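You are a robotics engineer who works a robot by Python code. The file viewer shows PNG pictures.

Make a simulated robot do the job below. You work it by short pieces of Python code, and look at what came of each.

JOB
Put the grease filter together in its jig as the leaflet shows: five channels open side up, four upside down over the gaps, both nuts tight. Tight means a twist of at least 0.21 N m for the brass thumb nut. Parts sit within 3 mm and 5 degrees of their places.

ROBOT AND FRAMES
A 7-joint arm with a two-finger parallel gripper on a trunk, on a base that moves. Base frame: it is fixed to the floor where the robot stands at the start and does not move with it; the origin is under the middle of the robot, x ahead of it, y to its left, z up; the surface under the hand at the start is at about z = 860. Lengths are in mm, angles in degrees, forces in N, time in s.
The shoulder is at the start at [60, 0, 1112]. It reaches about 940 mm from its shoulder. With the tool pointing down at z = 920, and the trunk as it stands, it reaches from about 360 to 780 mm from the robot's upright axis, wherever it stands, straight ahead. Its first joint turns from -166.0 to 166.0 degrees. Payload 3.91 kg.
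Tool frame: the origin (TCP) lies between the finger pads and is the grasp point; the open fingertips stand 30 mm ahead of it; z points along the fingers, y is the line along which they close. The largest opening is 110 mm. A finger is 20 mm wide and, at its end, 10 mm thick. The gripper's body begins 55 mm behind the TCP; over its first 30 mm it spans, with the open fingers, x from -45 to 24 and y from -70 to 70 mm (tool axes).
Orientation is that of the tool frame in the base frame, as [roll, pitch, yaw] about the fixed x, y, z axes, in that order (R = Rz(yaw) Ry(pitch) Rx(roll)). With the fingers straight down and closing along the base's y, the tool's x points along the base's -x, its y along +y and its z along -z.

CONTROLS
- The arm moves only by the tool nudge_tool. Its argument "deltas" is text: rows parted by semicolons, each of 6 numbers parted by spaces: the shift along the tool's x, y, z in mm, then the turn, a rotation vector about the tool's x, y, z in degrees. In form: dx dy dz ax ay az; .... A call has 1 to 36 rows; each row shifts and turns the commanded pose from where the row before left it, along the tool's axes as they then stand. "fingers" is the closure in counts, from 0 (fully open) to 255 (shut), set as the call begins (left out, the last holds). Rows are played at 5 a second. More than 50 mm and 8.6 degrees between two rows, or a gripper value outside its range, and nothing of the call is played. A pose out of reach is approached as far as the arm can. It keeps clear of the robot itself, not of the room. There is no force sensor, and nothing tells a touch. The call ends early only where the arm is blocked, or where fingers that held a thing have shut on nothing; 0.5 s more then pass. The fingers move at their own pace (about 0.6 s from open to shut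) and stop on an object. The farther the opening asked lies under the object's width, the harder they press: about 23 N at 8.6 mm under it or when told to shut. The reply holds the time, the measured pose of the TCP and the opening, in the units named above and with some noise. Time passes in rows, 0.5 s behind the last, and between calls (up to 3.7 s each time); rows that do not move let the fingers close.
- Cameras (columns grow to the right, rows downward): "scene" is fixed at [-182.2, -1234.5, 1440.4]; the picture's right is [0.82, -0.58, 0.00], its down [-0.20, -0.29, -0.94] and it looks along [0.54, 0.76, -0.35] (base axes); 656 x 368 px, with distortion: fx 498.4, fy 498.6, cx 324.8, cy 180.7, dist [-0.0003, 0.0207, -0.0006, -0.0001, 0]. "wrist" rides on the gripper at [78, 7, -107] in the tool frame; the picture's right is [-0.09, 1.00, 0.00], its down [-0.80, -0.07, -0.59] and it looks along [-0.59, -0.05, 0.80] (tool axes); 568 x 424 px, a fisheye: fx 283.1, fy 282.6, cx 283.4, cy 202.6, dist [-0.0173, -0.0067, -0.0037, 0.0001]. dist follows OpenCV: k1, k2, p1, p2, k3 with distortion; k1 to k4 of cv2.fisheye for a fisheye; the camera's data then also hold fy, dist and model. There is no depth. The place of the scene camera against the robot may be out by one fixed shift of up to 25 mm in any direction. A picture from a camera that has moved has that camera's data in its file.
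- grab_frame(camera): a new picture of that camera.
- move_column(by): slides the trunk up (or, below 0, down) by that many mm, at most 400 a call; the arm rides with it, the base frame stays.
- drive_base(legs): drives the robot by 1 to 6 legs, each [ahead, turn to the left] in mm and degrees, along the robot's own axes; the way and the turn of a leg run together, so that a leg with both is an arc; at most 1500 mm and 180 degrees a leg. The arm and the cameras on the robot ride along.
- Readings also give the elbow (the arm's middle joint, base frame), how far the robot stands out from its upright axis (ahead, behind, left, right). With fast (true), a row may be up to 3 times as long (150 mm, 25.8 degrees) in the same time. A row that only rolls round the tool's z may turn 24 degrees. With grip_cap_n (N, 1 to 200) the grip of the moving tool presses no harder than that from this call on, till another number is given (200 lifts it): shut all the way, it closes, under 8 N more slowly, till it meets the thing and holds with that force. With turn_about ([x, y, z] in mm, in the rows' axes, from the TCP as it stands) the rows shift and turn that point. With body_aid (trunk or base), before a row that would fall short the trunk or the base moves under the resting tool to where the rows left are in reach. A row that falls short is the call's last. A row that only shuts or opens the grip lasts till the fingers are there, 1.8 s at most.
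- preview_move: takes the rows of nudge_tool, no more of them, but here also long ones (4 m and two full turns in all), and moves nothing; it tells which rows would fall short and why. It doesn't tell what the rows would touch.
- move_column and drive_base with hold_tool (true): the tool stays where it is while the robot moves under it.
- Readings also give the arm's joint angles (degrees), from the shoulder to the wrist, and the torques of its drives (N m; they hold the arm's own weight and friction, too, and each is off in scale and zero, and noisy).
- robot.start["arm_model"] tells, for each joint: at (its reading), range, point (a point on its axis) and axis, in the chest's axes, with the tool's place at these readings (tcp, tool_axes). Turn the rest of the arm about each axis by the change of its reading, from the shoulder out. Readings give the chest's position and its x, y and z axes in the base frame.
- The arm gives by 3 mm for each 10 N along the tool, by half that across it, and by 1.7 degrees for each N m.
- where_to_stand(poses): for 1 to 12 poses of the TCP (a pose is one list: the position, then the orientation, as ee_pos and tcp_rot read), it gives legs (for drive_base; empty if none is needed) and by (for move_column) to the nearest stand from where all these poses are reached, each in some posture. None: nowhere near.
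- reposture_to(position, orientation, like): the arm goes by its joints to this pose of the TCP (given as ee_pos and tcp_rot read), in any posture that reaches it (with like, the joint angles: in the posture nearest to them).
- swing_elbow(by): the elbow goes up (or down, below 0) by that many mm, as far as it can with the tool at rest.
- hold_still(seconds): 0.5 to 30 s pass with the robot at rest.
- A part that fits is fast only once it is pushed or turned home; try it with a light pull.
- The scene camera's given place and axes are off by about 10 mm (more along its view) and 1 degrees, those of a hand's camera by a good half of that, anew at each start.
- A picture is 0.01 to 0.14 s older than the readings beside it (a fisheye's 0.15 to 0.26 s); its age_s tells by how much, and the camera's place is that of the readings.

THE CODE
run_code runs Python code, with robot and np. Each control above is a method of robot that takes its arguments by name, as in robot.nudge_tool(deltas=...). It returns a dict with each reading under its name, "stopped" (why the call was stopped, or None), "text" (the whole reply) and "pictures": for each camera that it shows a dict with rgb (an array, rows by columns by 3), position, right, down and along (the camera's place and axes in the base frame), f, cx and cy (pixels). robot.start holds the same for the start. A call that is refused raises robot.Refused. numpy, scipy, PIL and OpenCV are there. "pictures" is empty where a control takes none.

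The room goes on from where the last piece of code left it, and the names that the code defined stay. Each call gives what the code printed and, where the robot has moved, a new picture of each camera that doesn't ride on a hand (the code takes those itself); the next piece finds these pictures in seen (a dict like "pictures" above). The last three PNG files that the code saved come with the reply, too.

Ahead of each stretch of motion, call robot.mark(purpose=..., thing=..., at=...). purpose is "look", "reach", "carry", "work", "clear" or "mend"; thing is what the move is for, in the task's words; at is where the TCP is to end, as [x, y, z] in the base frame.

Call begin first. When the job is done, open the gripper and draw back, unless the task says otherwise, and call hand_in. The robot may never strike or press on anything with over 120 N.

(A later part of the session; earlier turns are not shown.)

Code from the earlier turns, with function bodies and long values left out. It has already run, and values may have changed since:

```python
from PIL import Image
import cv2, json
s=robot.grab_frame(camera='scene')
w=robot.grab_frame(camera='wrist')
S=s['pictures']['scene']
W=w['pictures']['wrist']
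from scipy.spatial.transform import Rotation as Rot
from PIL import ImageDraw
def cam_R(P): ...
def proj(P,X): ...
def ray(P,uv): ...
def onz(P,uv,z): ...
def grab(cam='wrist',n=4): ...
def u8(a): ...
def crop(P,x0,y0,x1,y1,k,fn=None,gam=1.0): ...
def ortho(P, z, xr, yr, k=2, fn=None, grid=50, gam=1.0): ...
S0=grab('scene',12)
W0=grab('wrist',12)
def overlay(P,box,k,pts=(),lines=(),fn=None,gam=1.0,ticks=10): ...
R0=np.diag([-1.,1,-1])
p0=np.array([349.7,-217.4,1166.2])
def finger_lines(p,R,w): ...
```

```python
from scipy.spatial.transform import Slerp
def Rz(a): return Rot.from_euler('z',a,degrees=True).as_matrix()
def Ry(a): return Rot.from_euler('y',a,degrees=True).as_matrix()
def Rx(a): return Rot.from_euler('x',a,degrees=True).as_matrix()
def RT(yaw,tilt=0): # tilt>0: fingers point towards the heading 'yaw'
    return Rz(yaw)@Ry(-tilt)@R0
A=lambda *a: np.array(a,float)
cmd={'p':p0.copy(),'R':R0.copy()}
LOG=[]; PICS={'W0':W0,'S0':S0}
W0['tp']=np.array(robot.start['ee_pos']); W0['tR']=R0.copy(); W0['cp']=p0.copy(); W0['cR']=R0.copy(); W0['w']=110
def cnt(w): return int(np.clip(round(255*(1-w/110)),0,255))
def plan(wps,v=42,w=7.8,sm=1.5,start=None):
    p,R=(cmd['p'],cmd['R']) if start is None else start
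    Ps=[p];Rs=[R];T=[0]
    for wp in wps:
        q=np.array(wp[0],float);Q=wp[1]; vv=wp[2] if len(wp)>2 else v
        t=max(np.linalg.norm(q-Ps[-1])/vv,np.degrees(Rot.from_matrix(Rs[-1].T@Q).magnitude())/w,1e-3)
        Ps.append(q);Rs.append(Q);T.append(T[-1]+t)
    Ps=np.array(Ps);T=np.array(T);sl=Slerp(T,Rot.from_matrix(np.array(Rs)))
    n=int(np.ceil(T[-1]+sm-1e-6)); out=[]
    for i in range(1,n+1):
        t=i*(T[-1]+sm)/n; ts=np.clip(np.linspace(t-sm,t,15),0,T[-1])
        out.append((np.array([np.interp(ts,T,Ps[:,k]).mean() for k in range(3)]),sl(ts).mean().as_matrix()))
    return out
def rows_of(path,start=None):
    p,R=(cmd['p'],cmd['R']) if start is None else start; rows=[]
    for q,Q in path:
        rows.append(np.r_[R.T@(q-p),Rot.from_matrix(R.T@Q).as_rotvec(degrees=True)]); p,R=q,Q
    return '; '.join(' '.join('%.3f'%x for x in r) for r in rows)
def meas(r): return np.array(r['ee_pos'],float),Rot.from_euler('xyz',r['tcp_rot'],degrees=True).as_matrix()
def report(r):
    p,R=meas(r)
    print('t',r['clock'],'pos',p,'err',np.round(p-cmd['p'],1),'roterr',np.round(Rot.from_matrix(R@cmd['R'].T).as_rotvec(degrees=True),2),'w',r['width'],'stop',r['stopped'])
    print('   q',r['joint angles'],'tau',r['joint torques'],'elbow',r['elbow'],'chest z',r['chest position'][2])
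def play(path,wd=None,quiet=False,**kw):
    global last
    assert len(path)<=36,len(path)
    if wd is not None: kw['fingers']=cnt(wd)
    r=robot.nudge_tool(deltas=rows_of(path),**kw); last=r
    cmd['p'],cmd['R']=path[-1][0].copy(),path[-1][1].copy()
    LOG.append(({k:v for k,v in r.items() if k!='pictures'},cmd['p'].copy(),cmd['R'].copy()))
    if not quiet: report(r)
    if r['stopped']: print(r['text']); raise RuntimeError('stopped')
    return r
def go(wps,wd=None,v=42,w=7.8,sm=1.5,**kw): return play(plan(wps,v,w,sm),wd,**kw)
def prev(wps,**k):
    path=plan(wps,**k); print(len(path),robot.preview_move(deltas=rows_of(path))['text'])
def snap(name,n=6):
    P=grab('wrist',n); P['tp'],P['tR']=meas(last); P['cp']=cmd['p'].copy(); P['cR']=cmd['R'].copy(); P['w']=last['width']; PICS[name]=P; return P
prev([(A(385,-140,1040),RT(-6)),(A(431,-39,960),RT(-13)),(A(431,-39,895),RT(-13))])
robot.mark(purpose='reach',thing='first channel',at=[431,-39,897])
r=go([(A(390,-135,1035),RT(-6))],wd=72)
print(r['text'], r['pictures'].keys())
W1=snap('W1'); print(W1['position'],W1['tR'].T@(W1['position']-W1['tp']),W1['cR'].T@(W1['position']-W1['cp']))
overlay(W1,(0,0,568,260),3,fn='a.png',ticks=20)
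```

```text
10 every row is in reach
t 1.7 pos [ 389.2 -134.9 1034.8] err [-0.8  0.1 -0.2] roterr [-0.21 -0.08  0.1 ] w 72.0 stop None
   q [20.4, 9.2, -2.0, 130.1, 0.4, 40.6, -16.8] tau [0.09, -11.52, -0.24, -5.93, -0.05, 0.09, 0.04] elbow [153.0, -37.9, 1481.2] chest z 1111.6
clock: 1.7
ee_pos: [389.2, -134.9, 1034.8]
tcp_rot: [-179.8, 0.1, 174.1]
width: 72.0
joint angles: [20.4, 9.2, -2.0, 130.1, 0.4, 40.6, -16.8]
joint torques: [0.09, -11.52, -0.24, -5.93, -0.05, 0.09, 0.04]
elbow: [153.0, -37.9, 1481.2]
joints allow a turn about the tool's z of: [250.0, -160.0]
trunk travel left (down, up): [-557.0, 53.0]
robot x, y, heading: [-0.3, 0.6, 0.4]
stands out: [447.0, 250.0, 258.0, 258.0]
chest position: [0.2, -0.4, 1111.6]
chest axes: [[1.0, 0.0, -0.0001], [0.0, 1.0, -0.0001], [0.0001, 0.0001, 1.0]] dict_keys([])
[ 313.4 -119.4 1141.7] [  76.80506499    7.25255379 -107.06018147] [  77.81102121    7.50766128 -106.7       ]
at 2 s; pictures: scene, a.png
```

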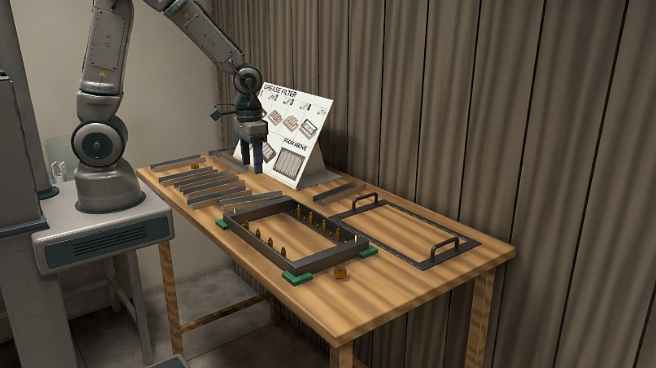

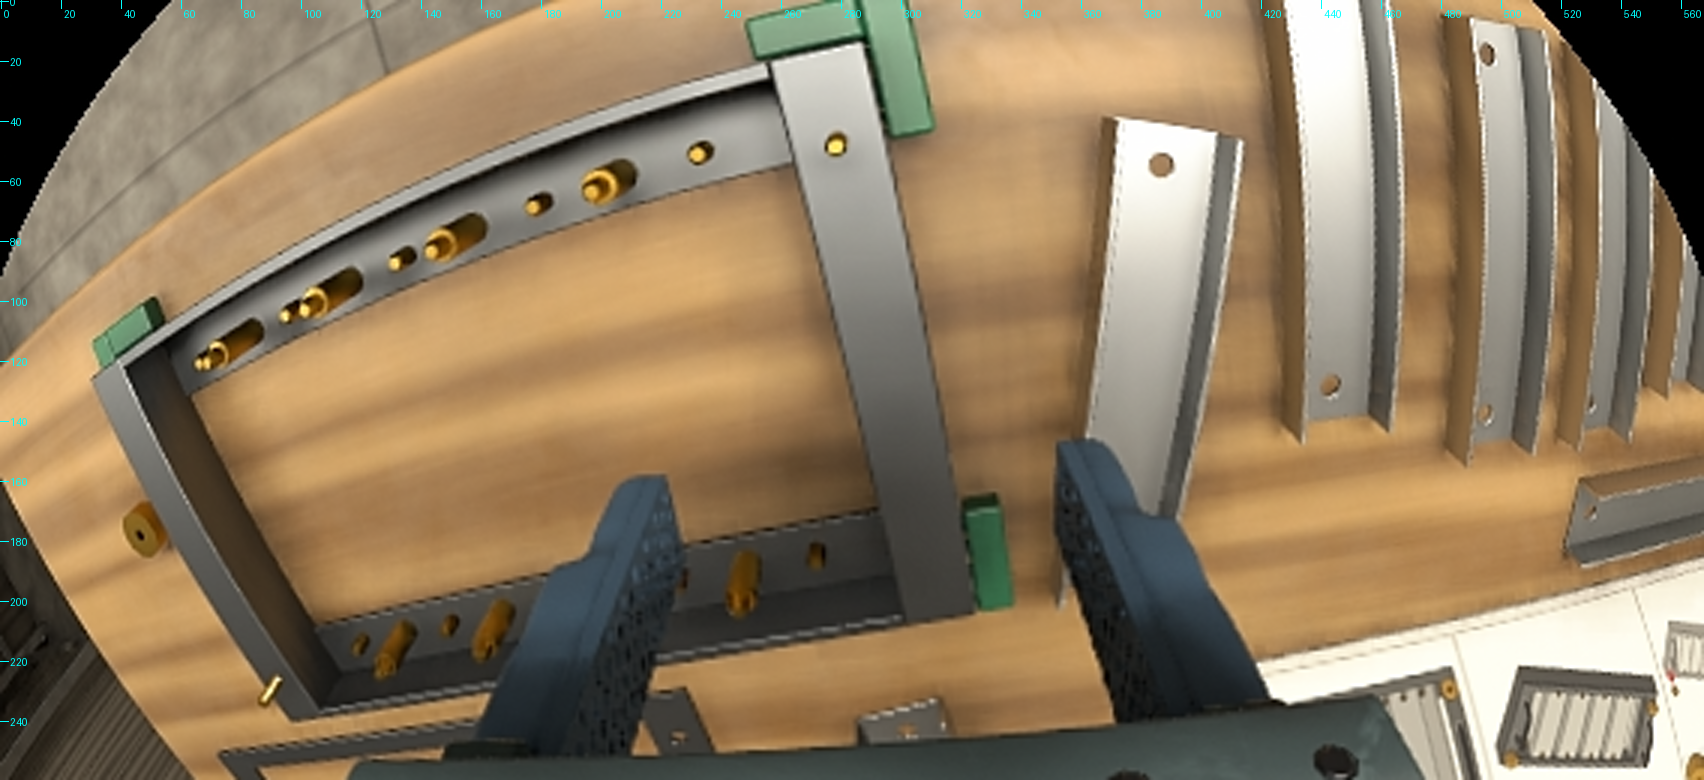

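```python
Rc0=R0.T@cam_R(W0)
print(Rot.from_matrix(cam_R(W1)@Rc0.T@W1['cR'].T).as_rotvec(degrees=True))
print(onz(W1,(386.5,54.2),861),onz(W0,(410.6,76.3),861))
r=go([(A(425,-48,975),RT(-12)),(A(431,-39,945),RT(-13))])
W2=snap('W2'); print(W2['position'],W2['tR'].T@(W2['position']-W2['tp']),W2['cR'].T@(W2['position']-W2['cp']))
print(Rot.from_matrix(cam_R(W2)@Rc0.T@W2['cR'].T).as_rotvec(degrees=True))
overlay(W2,(0,0,568,280),3,fn='a.png',ticks=20)
S2=grab('scene',8)
```

```text
[-0.07885674 -0.15546265  0.2325461 ]
[356.21036178 -23.37059361 861.        ] [353.01339422 -22.02986591 861.        ]
t 3.2 pos [430.  -38.2 945. ] err [-1.   0.8  0. ] roterr [-0.1   0.02  0.1 ] w 72.0 stop None
   q [6.2, 23.0, 0.4, 130.8, -0.5, 26.3, 7.5] tau [0.18, -15.03, -0.45, -4.3, -0.02, 0.07, 0.01] elbow [240.8, -18.1, 1447.6] chest z 1111.6
[ 355.5  -14.  1050.9] [  78.02236177    6.77224639 -105.91198111] [  79.18871625    7.37544702 -105.9       ]
[-0.1342485   0.06617832  0.13589449]
at 3 s; pictures: scene, a.png
```

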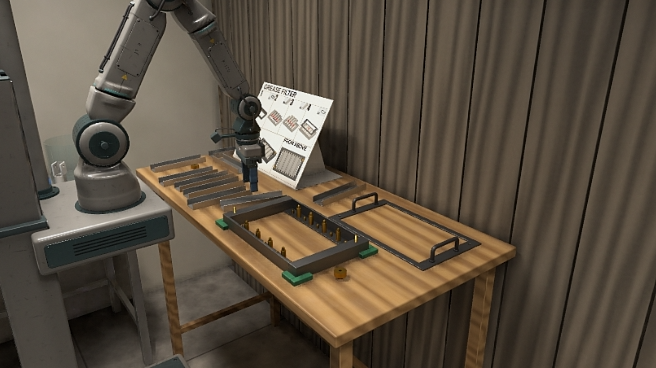

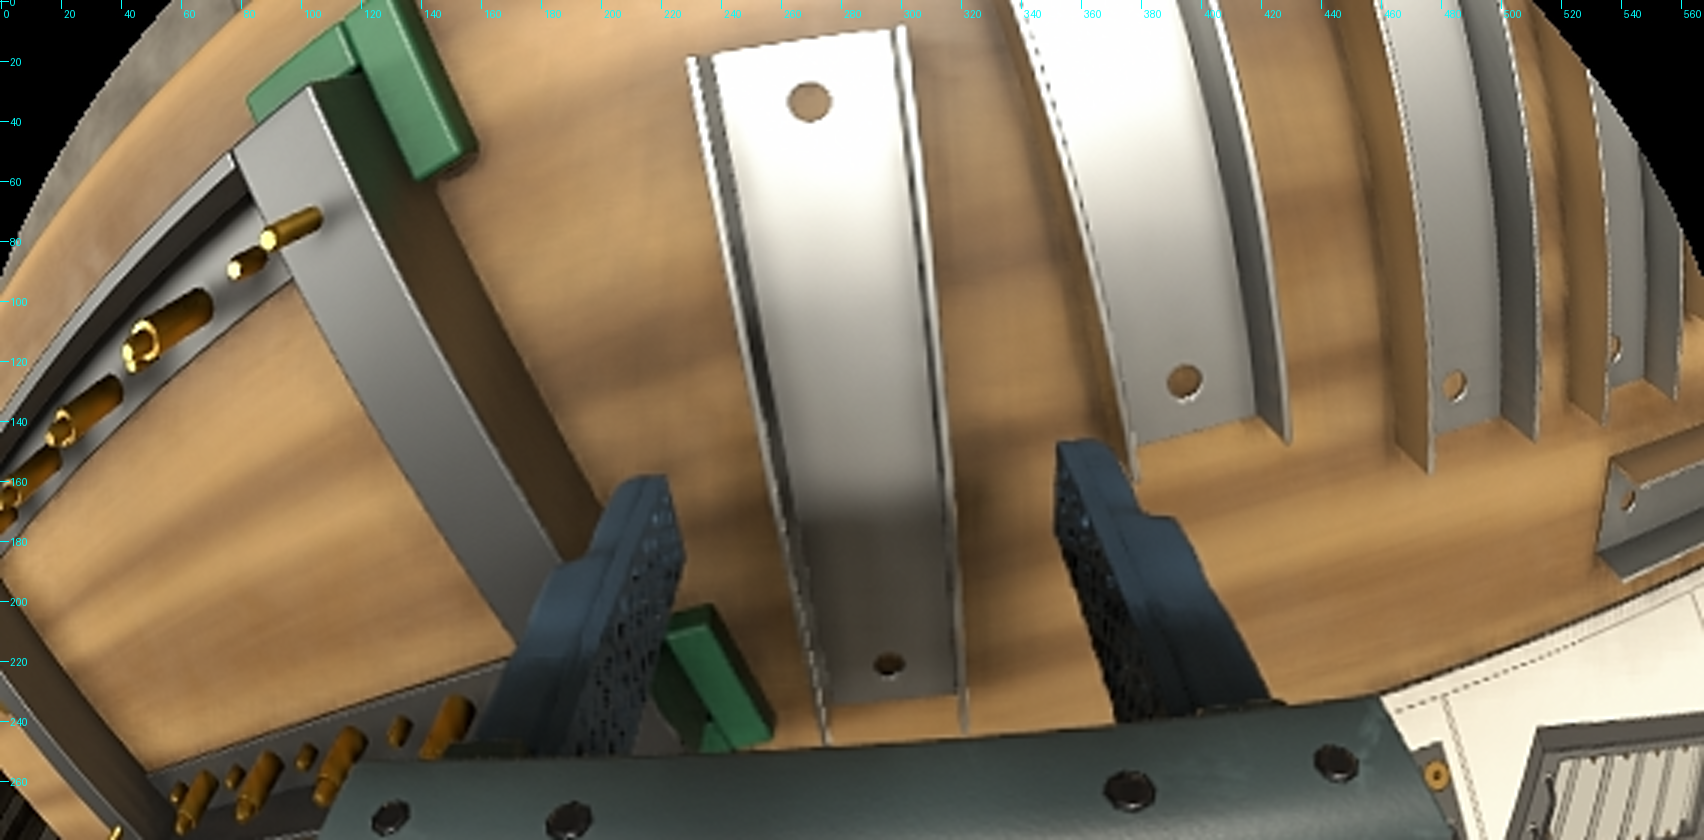

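```python
overlay(W1,(20,0,340,250),6,fn='a.png',gam=0.8)
overlay(W2,(0,0,330,280),5,fn='b.png',gam=0.8)
overlay(W0,(370,20,568,210),8,fn='c.png',gam=1)
```

```text
at 3 s; pictures: a.png, b.png, c.png
```

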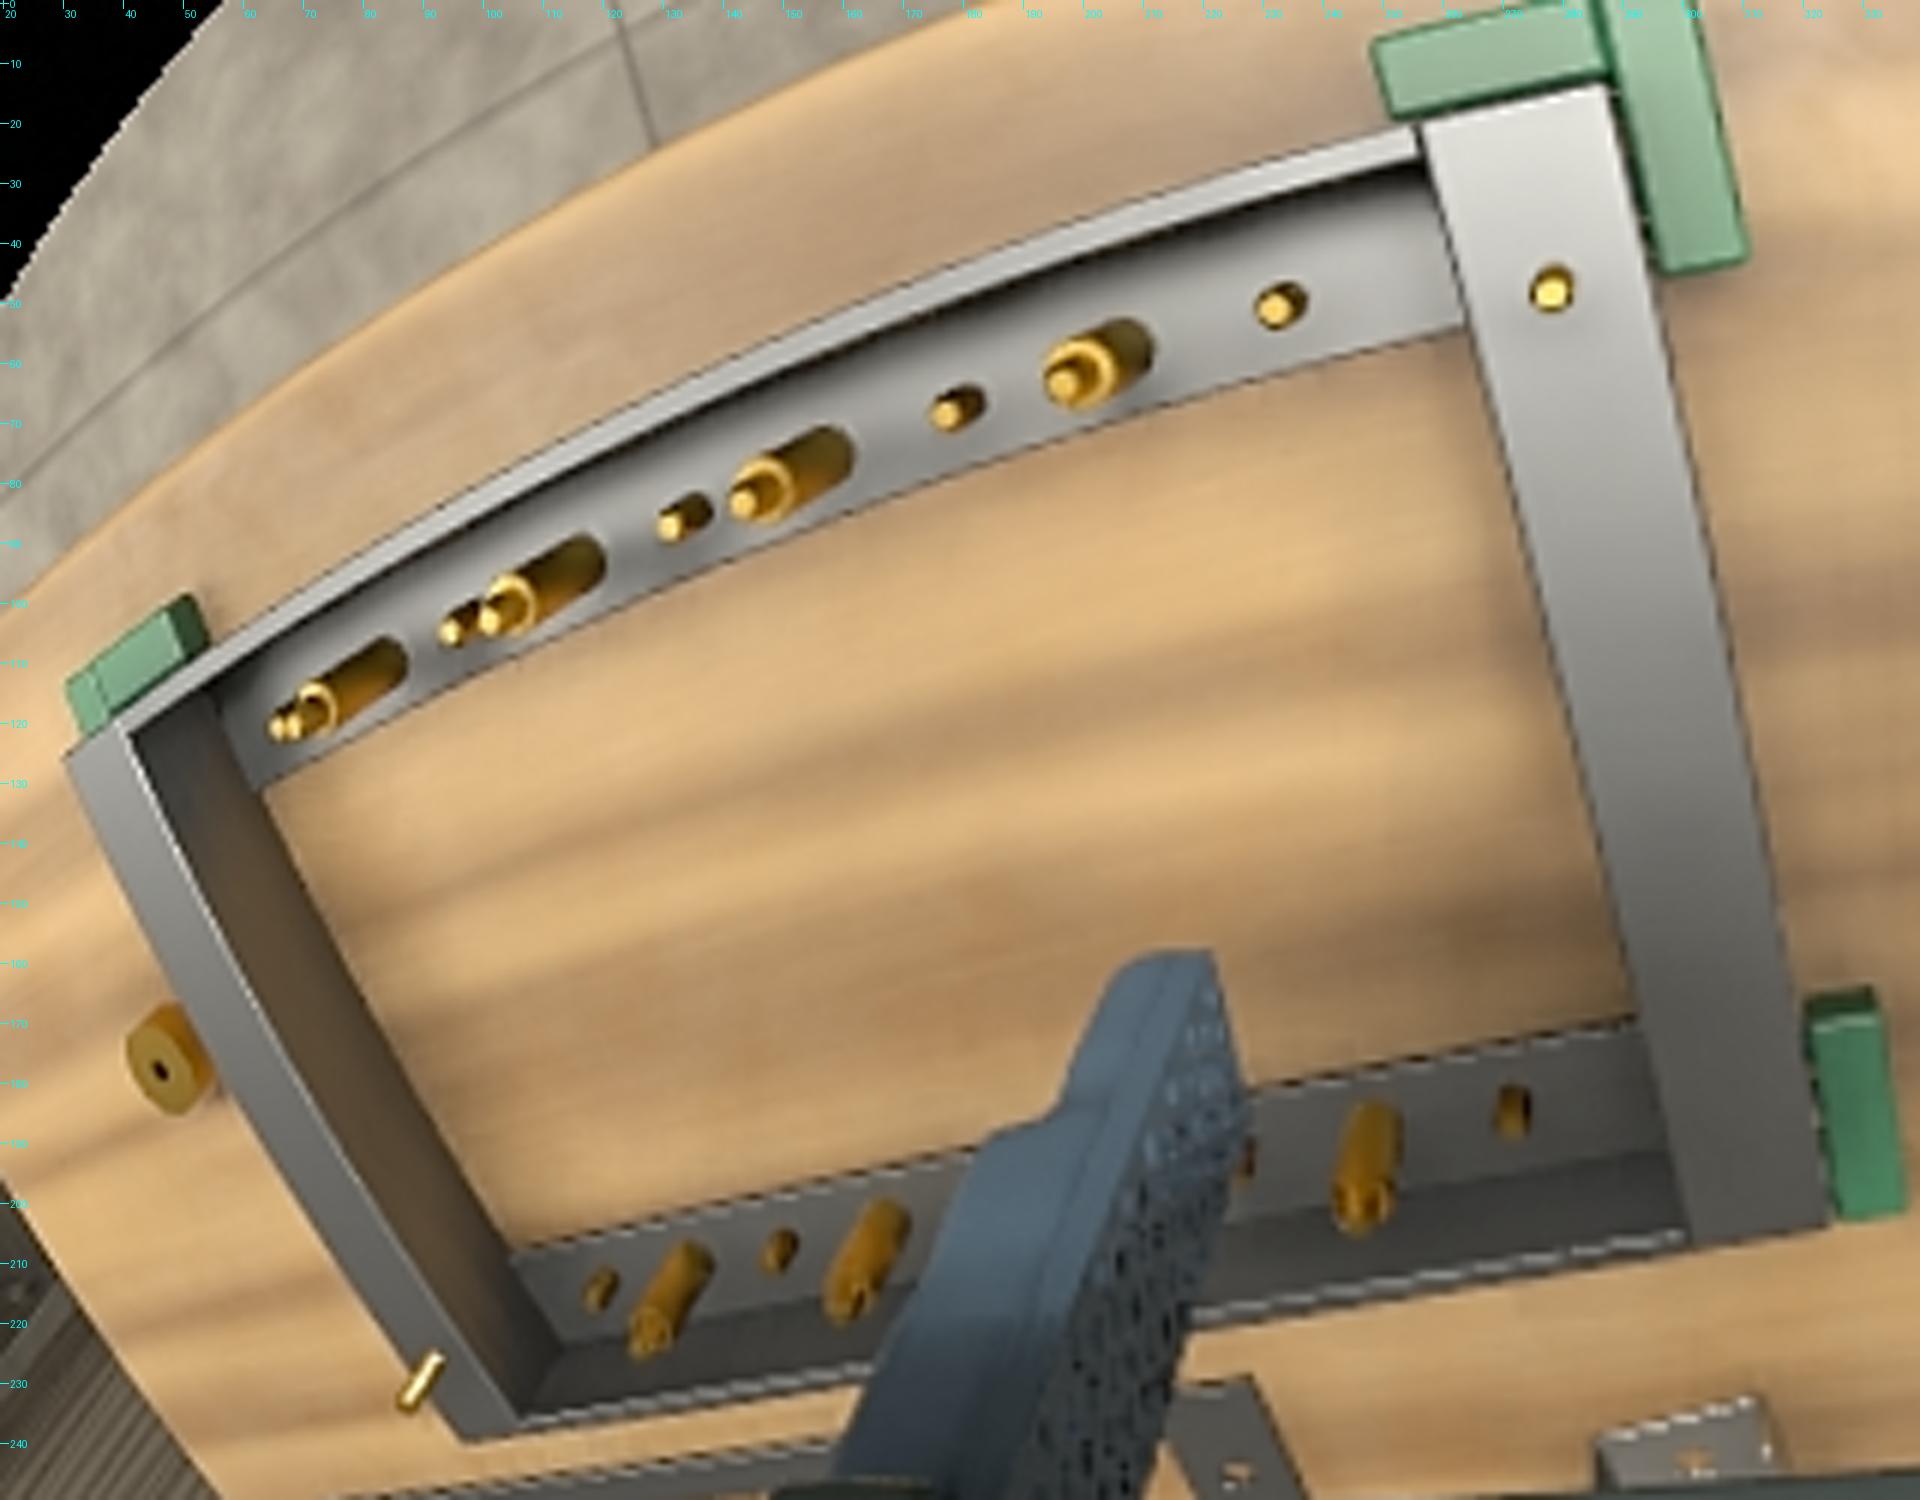

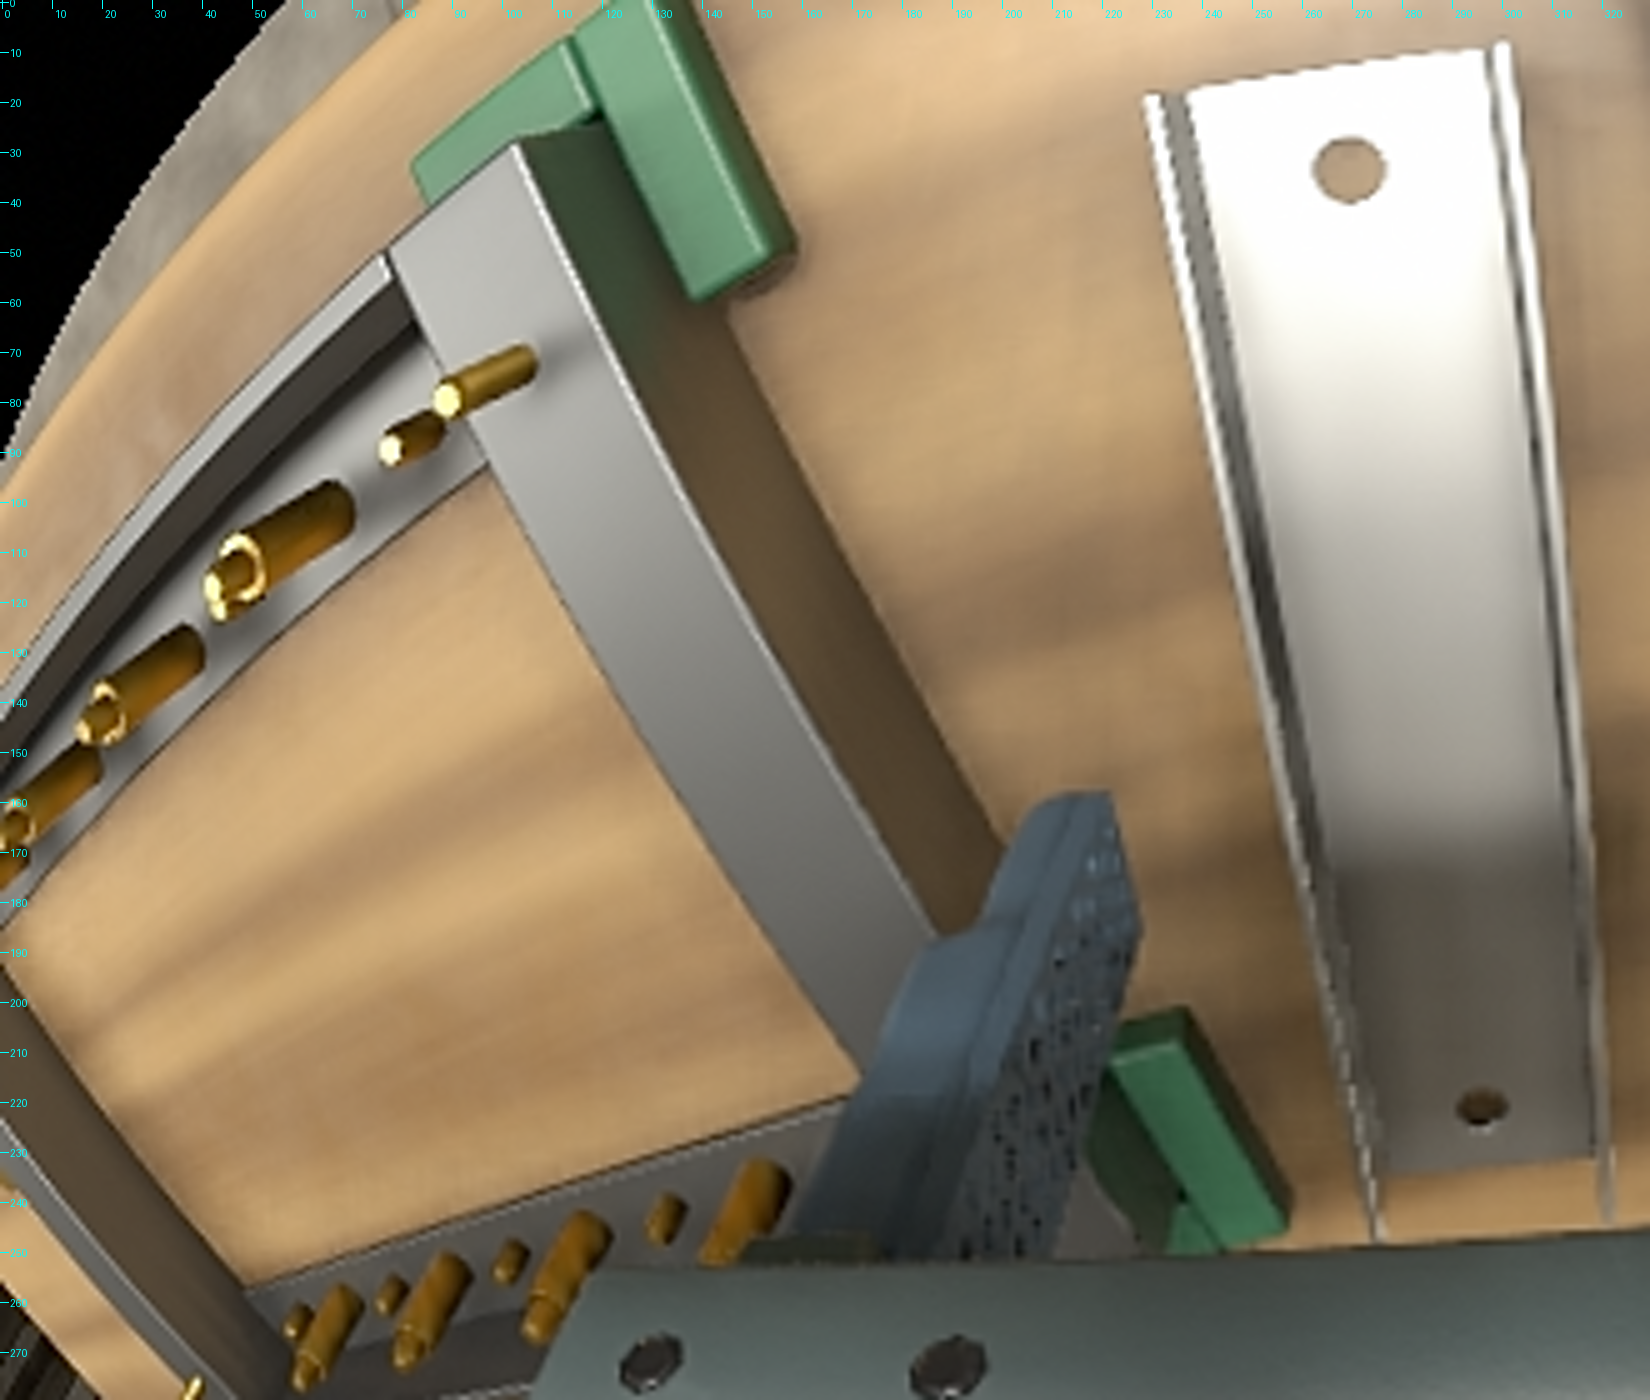

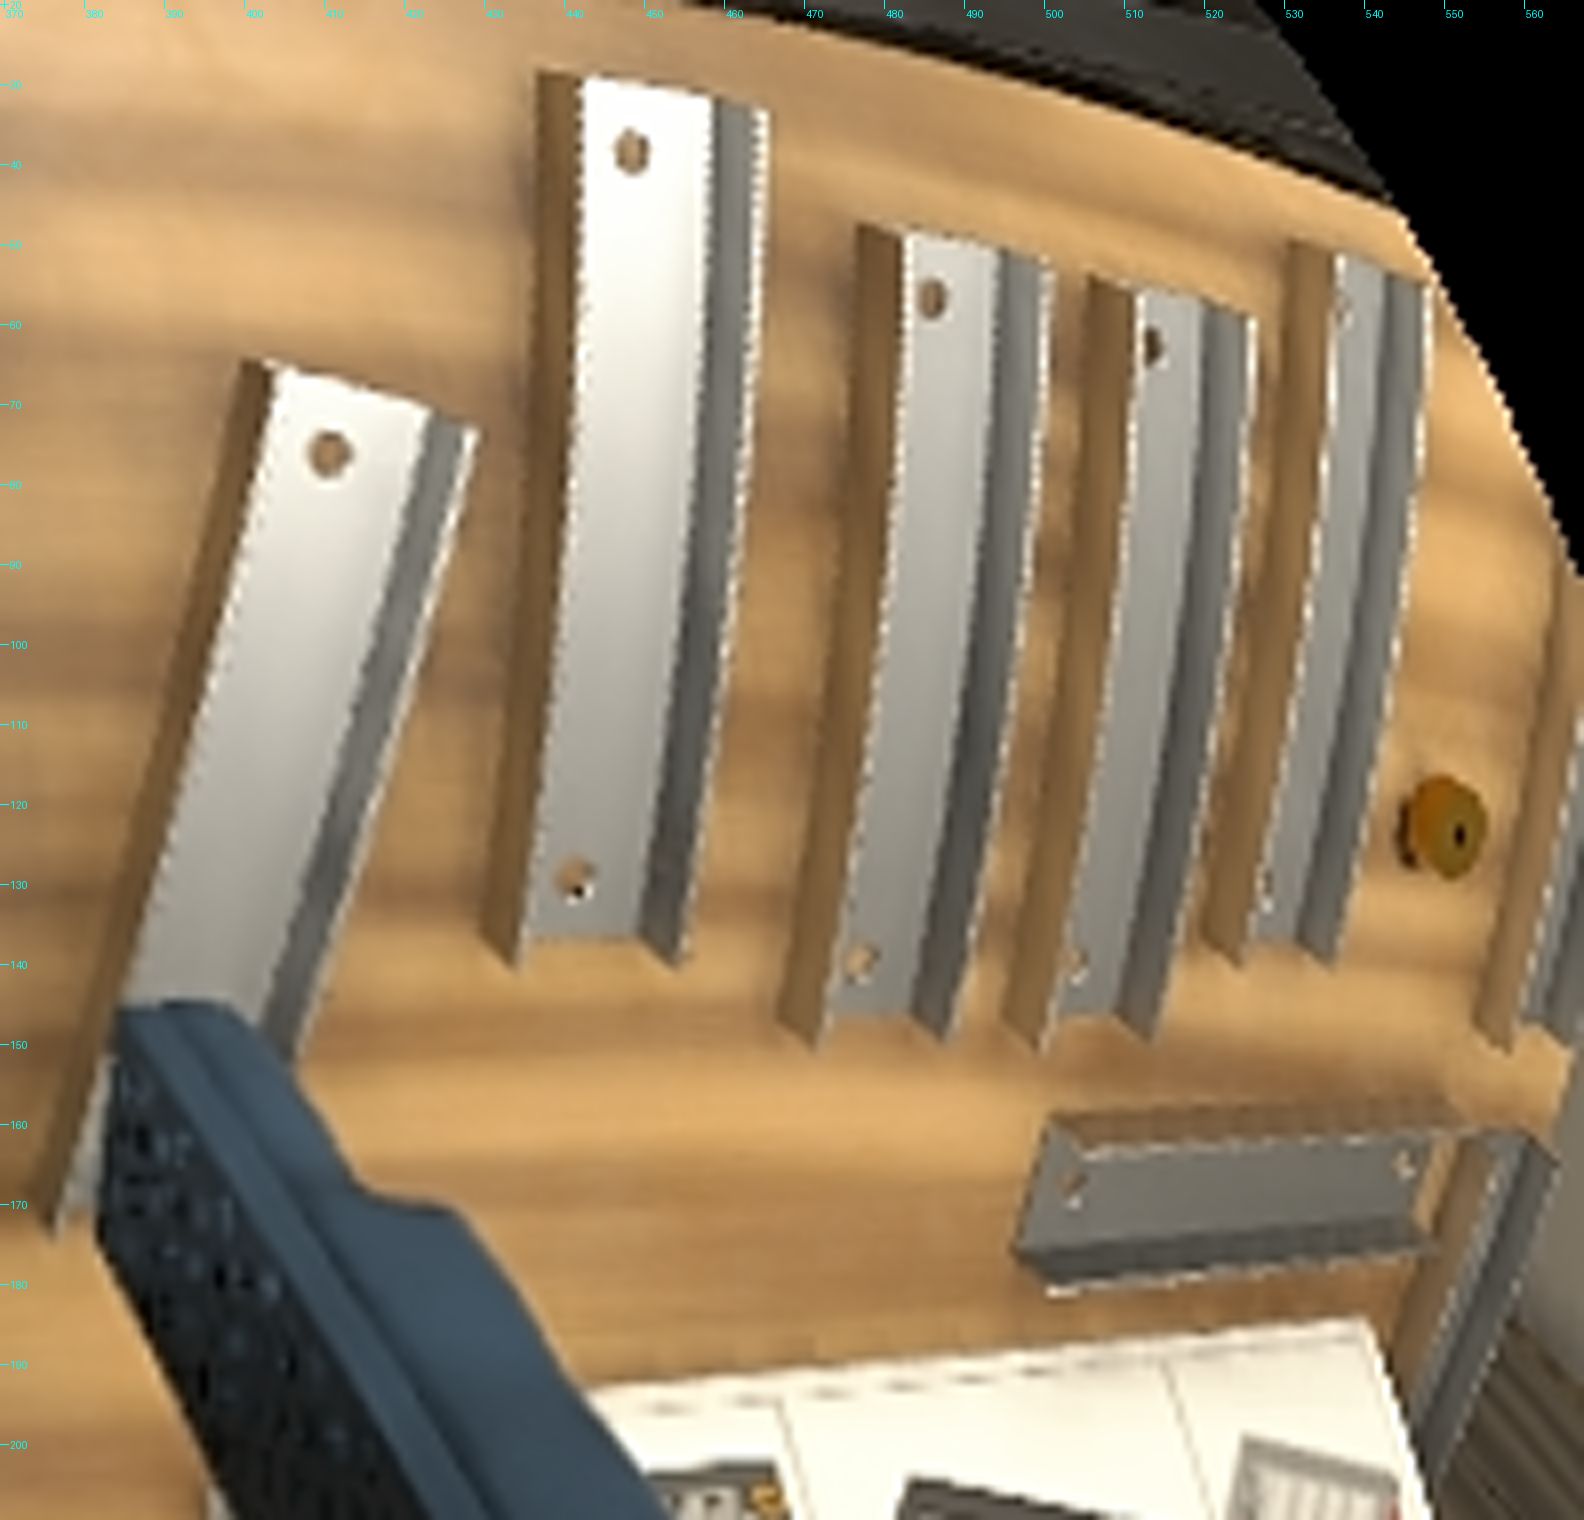

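```python
def hcat(ims,fn=None):
    o=Image.new('RGB',(sum(i.width for i in ims),max(i.height for i in ims))); x=0
    for i in ims: o.paste(i,(x,0)); x+=i.width
    if fn: o.save(fn)
    return o
def vcat(ims,fn=None):
    o=Image.new('RGB',(max(i.width for i in ims),sum(i.height for i in ims))); y=0
    for i in ims: o.paste(i,(0,y)); y+=i.height
    if fn: o.save(fn)
    return o
hcat([overlay(W2,(150,140,240,260),10,gam=.55),overlay(W2,(340,140,430,260),10,gam=.55)],'a.png')
overlay(W1,(340,0,568,210),7,fn='b.png')
overlay(W2,(340,80,568,210),7,fn='c.png')
```

```text
at 3 s; pictures: a.png, b.png, c.png
```

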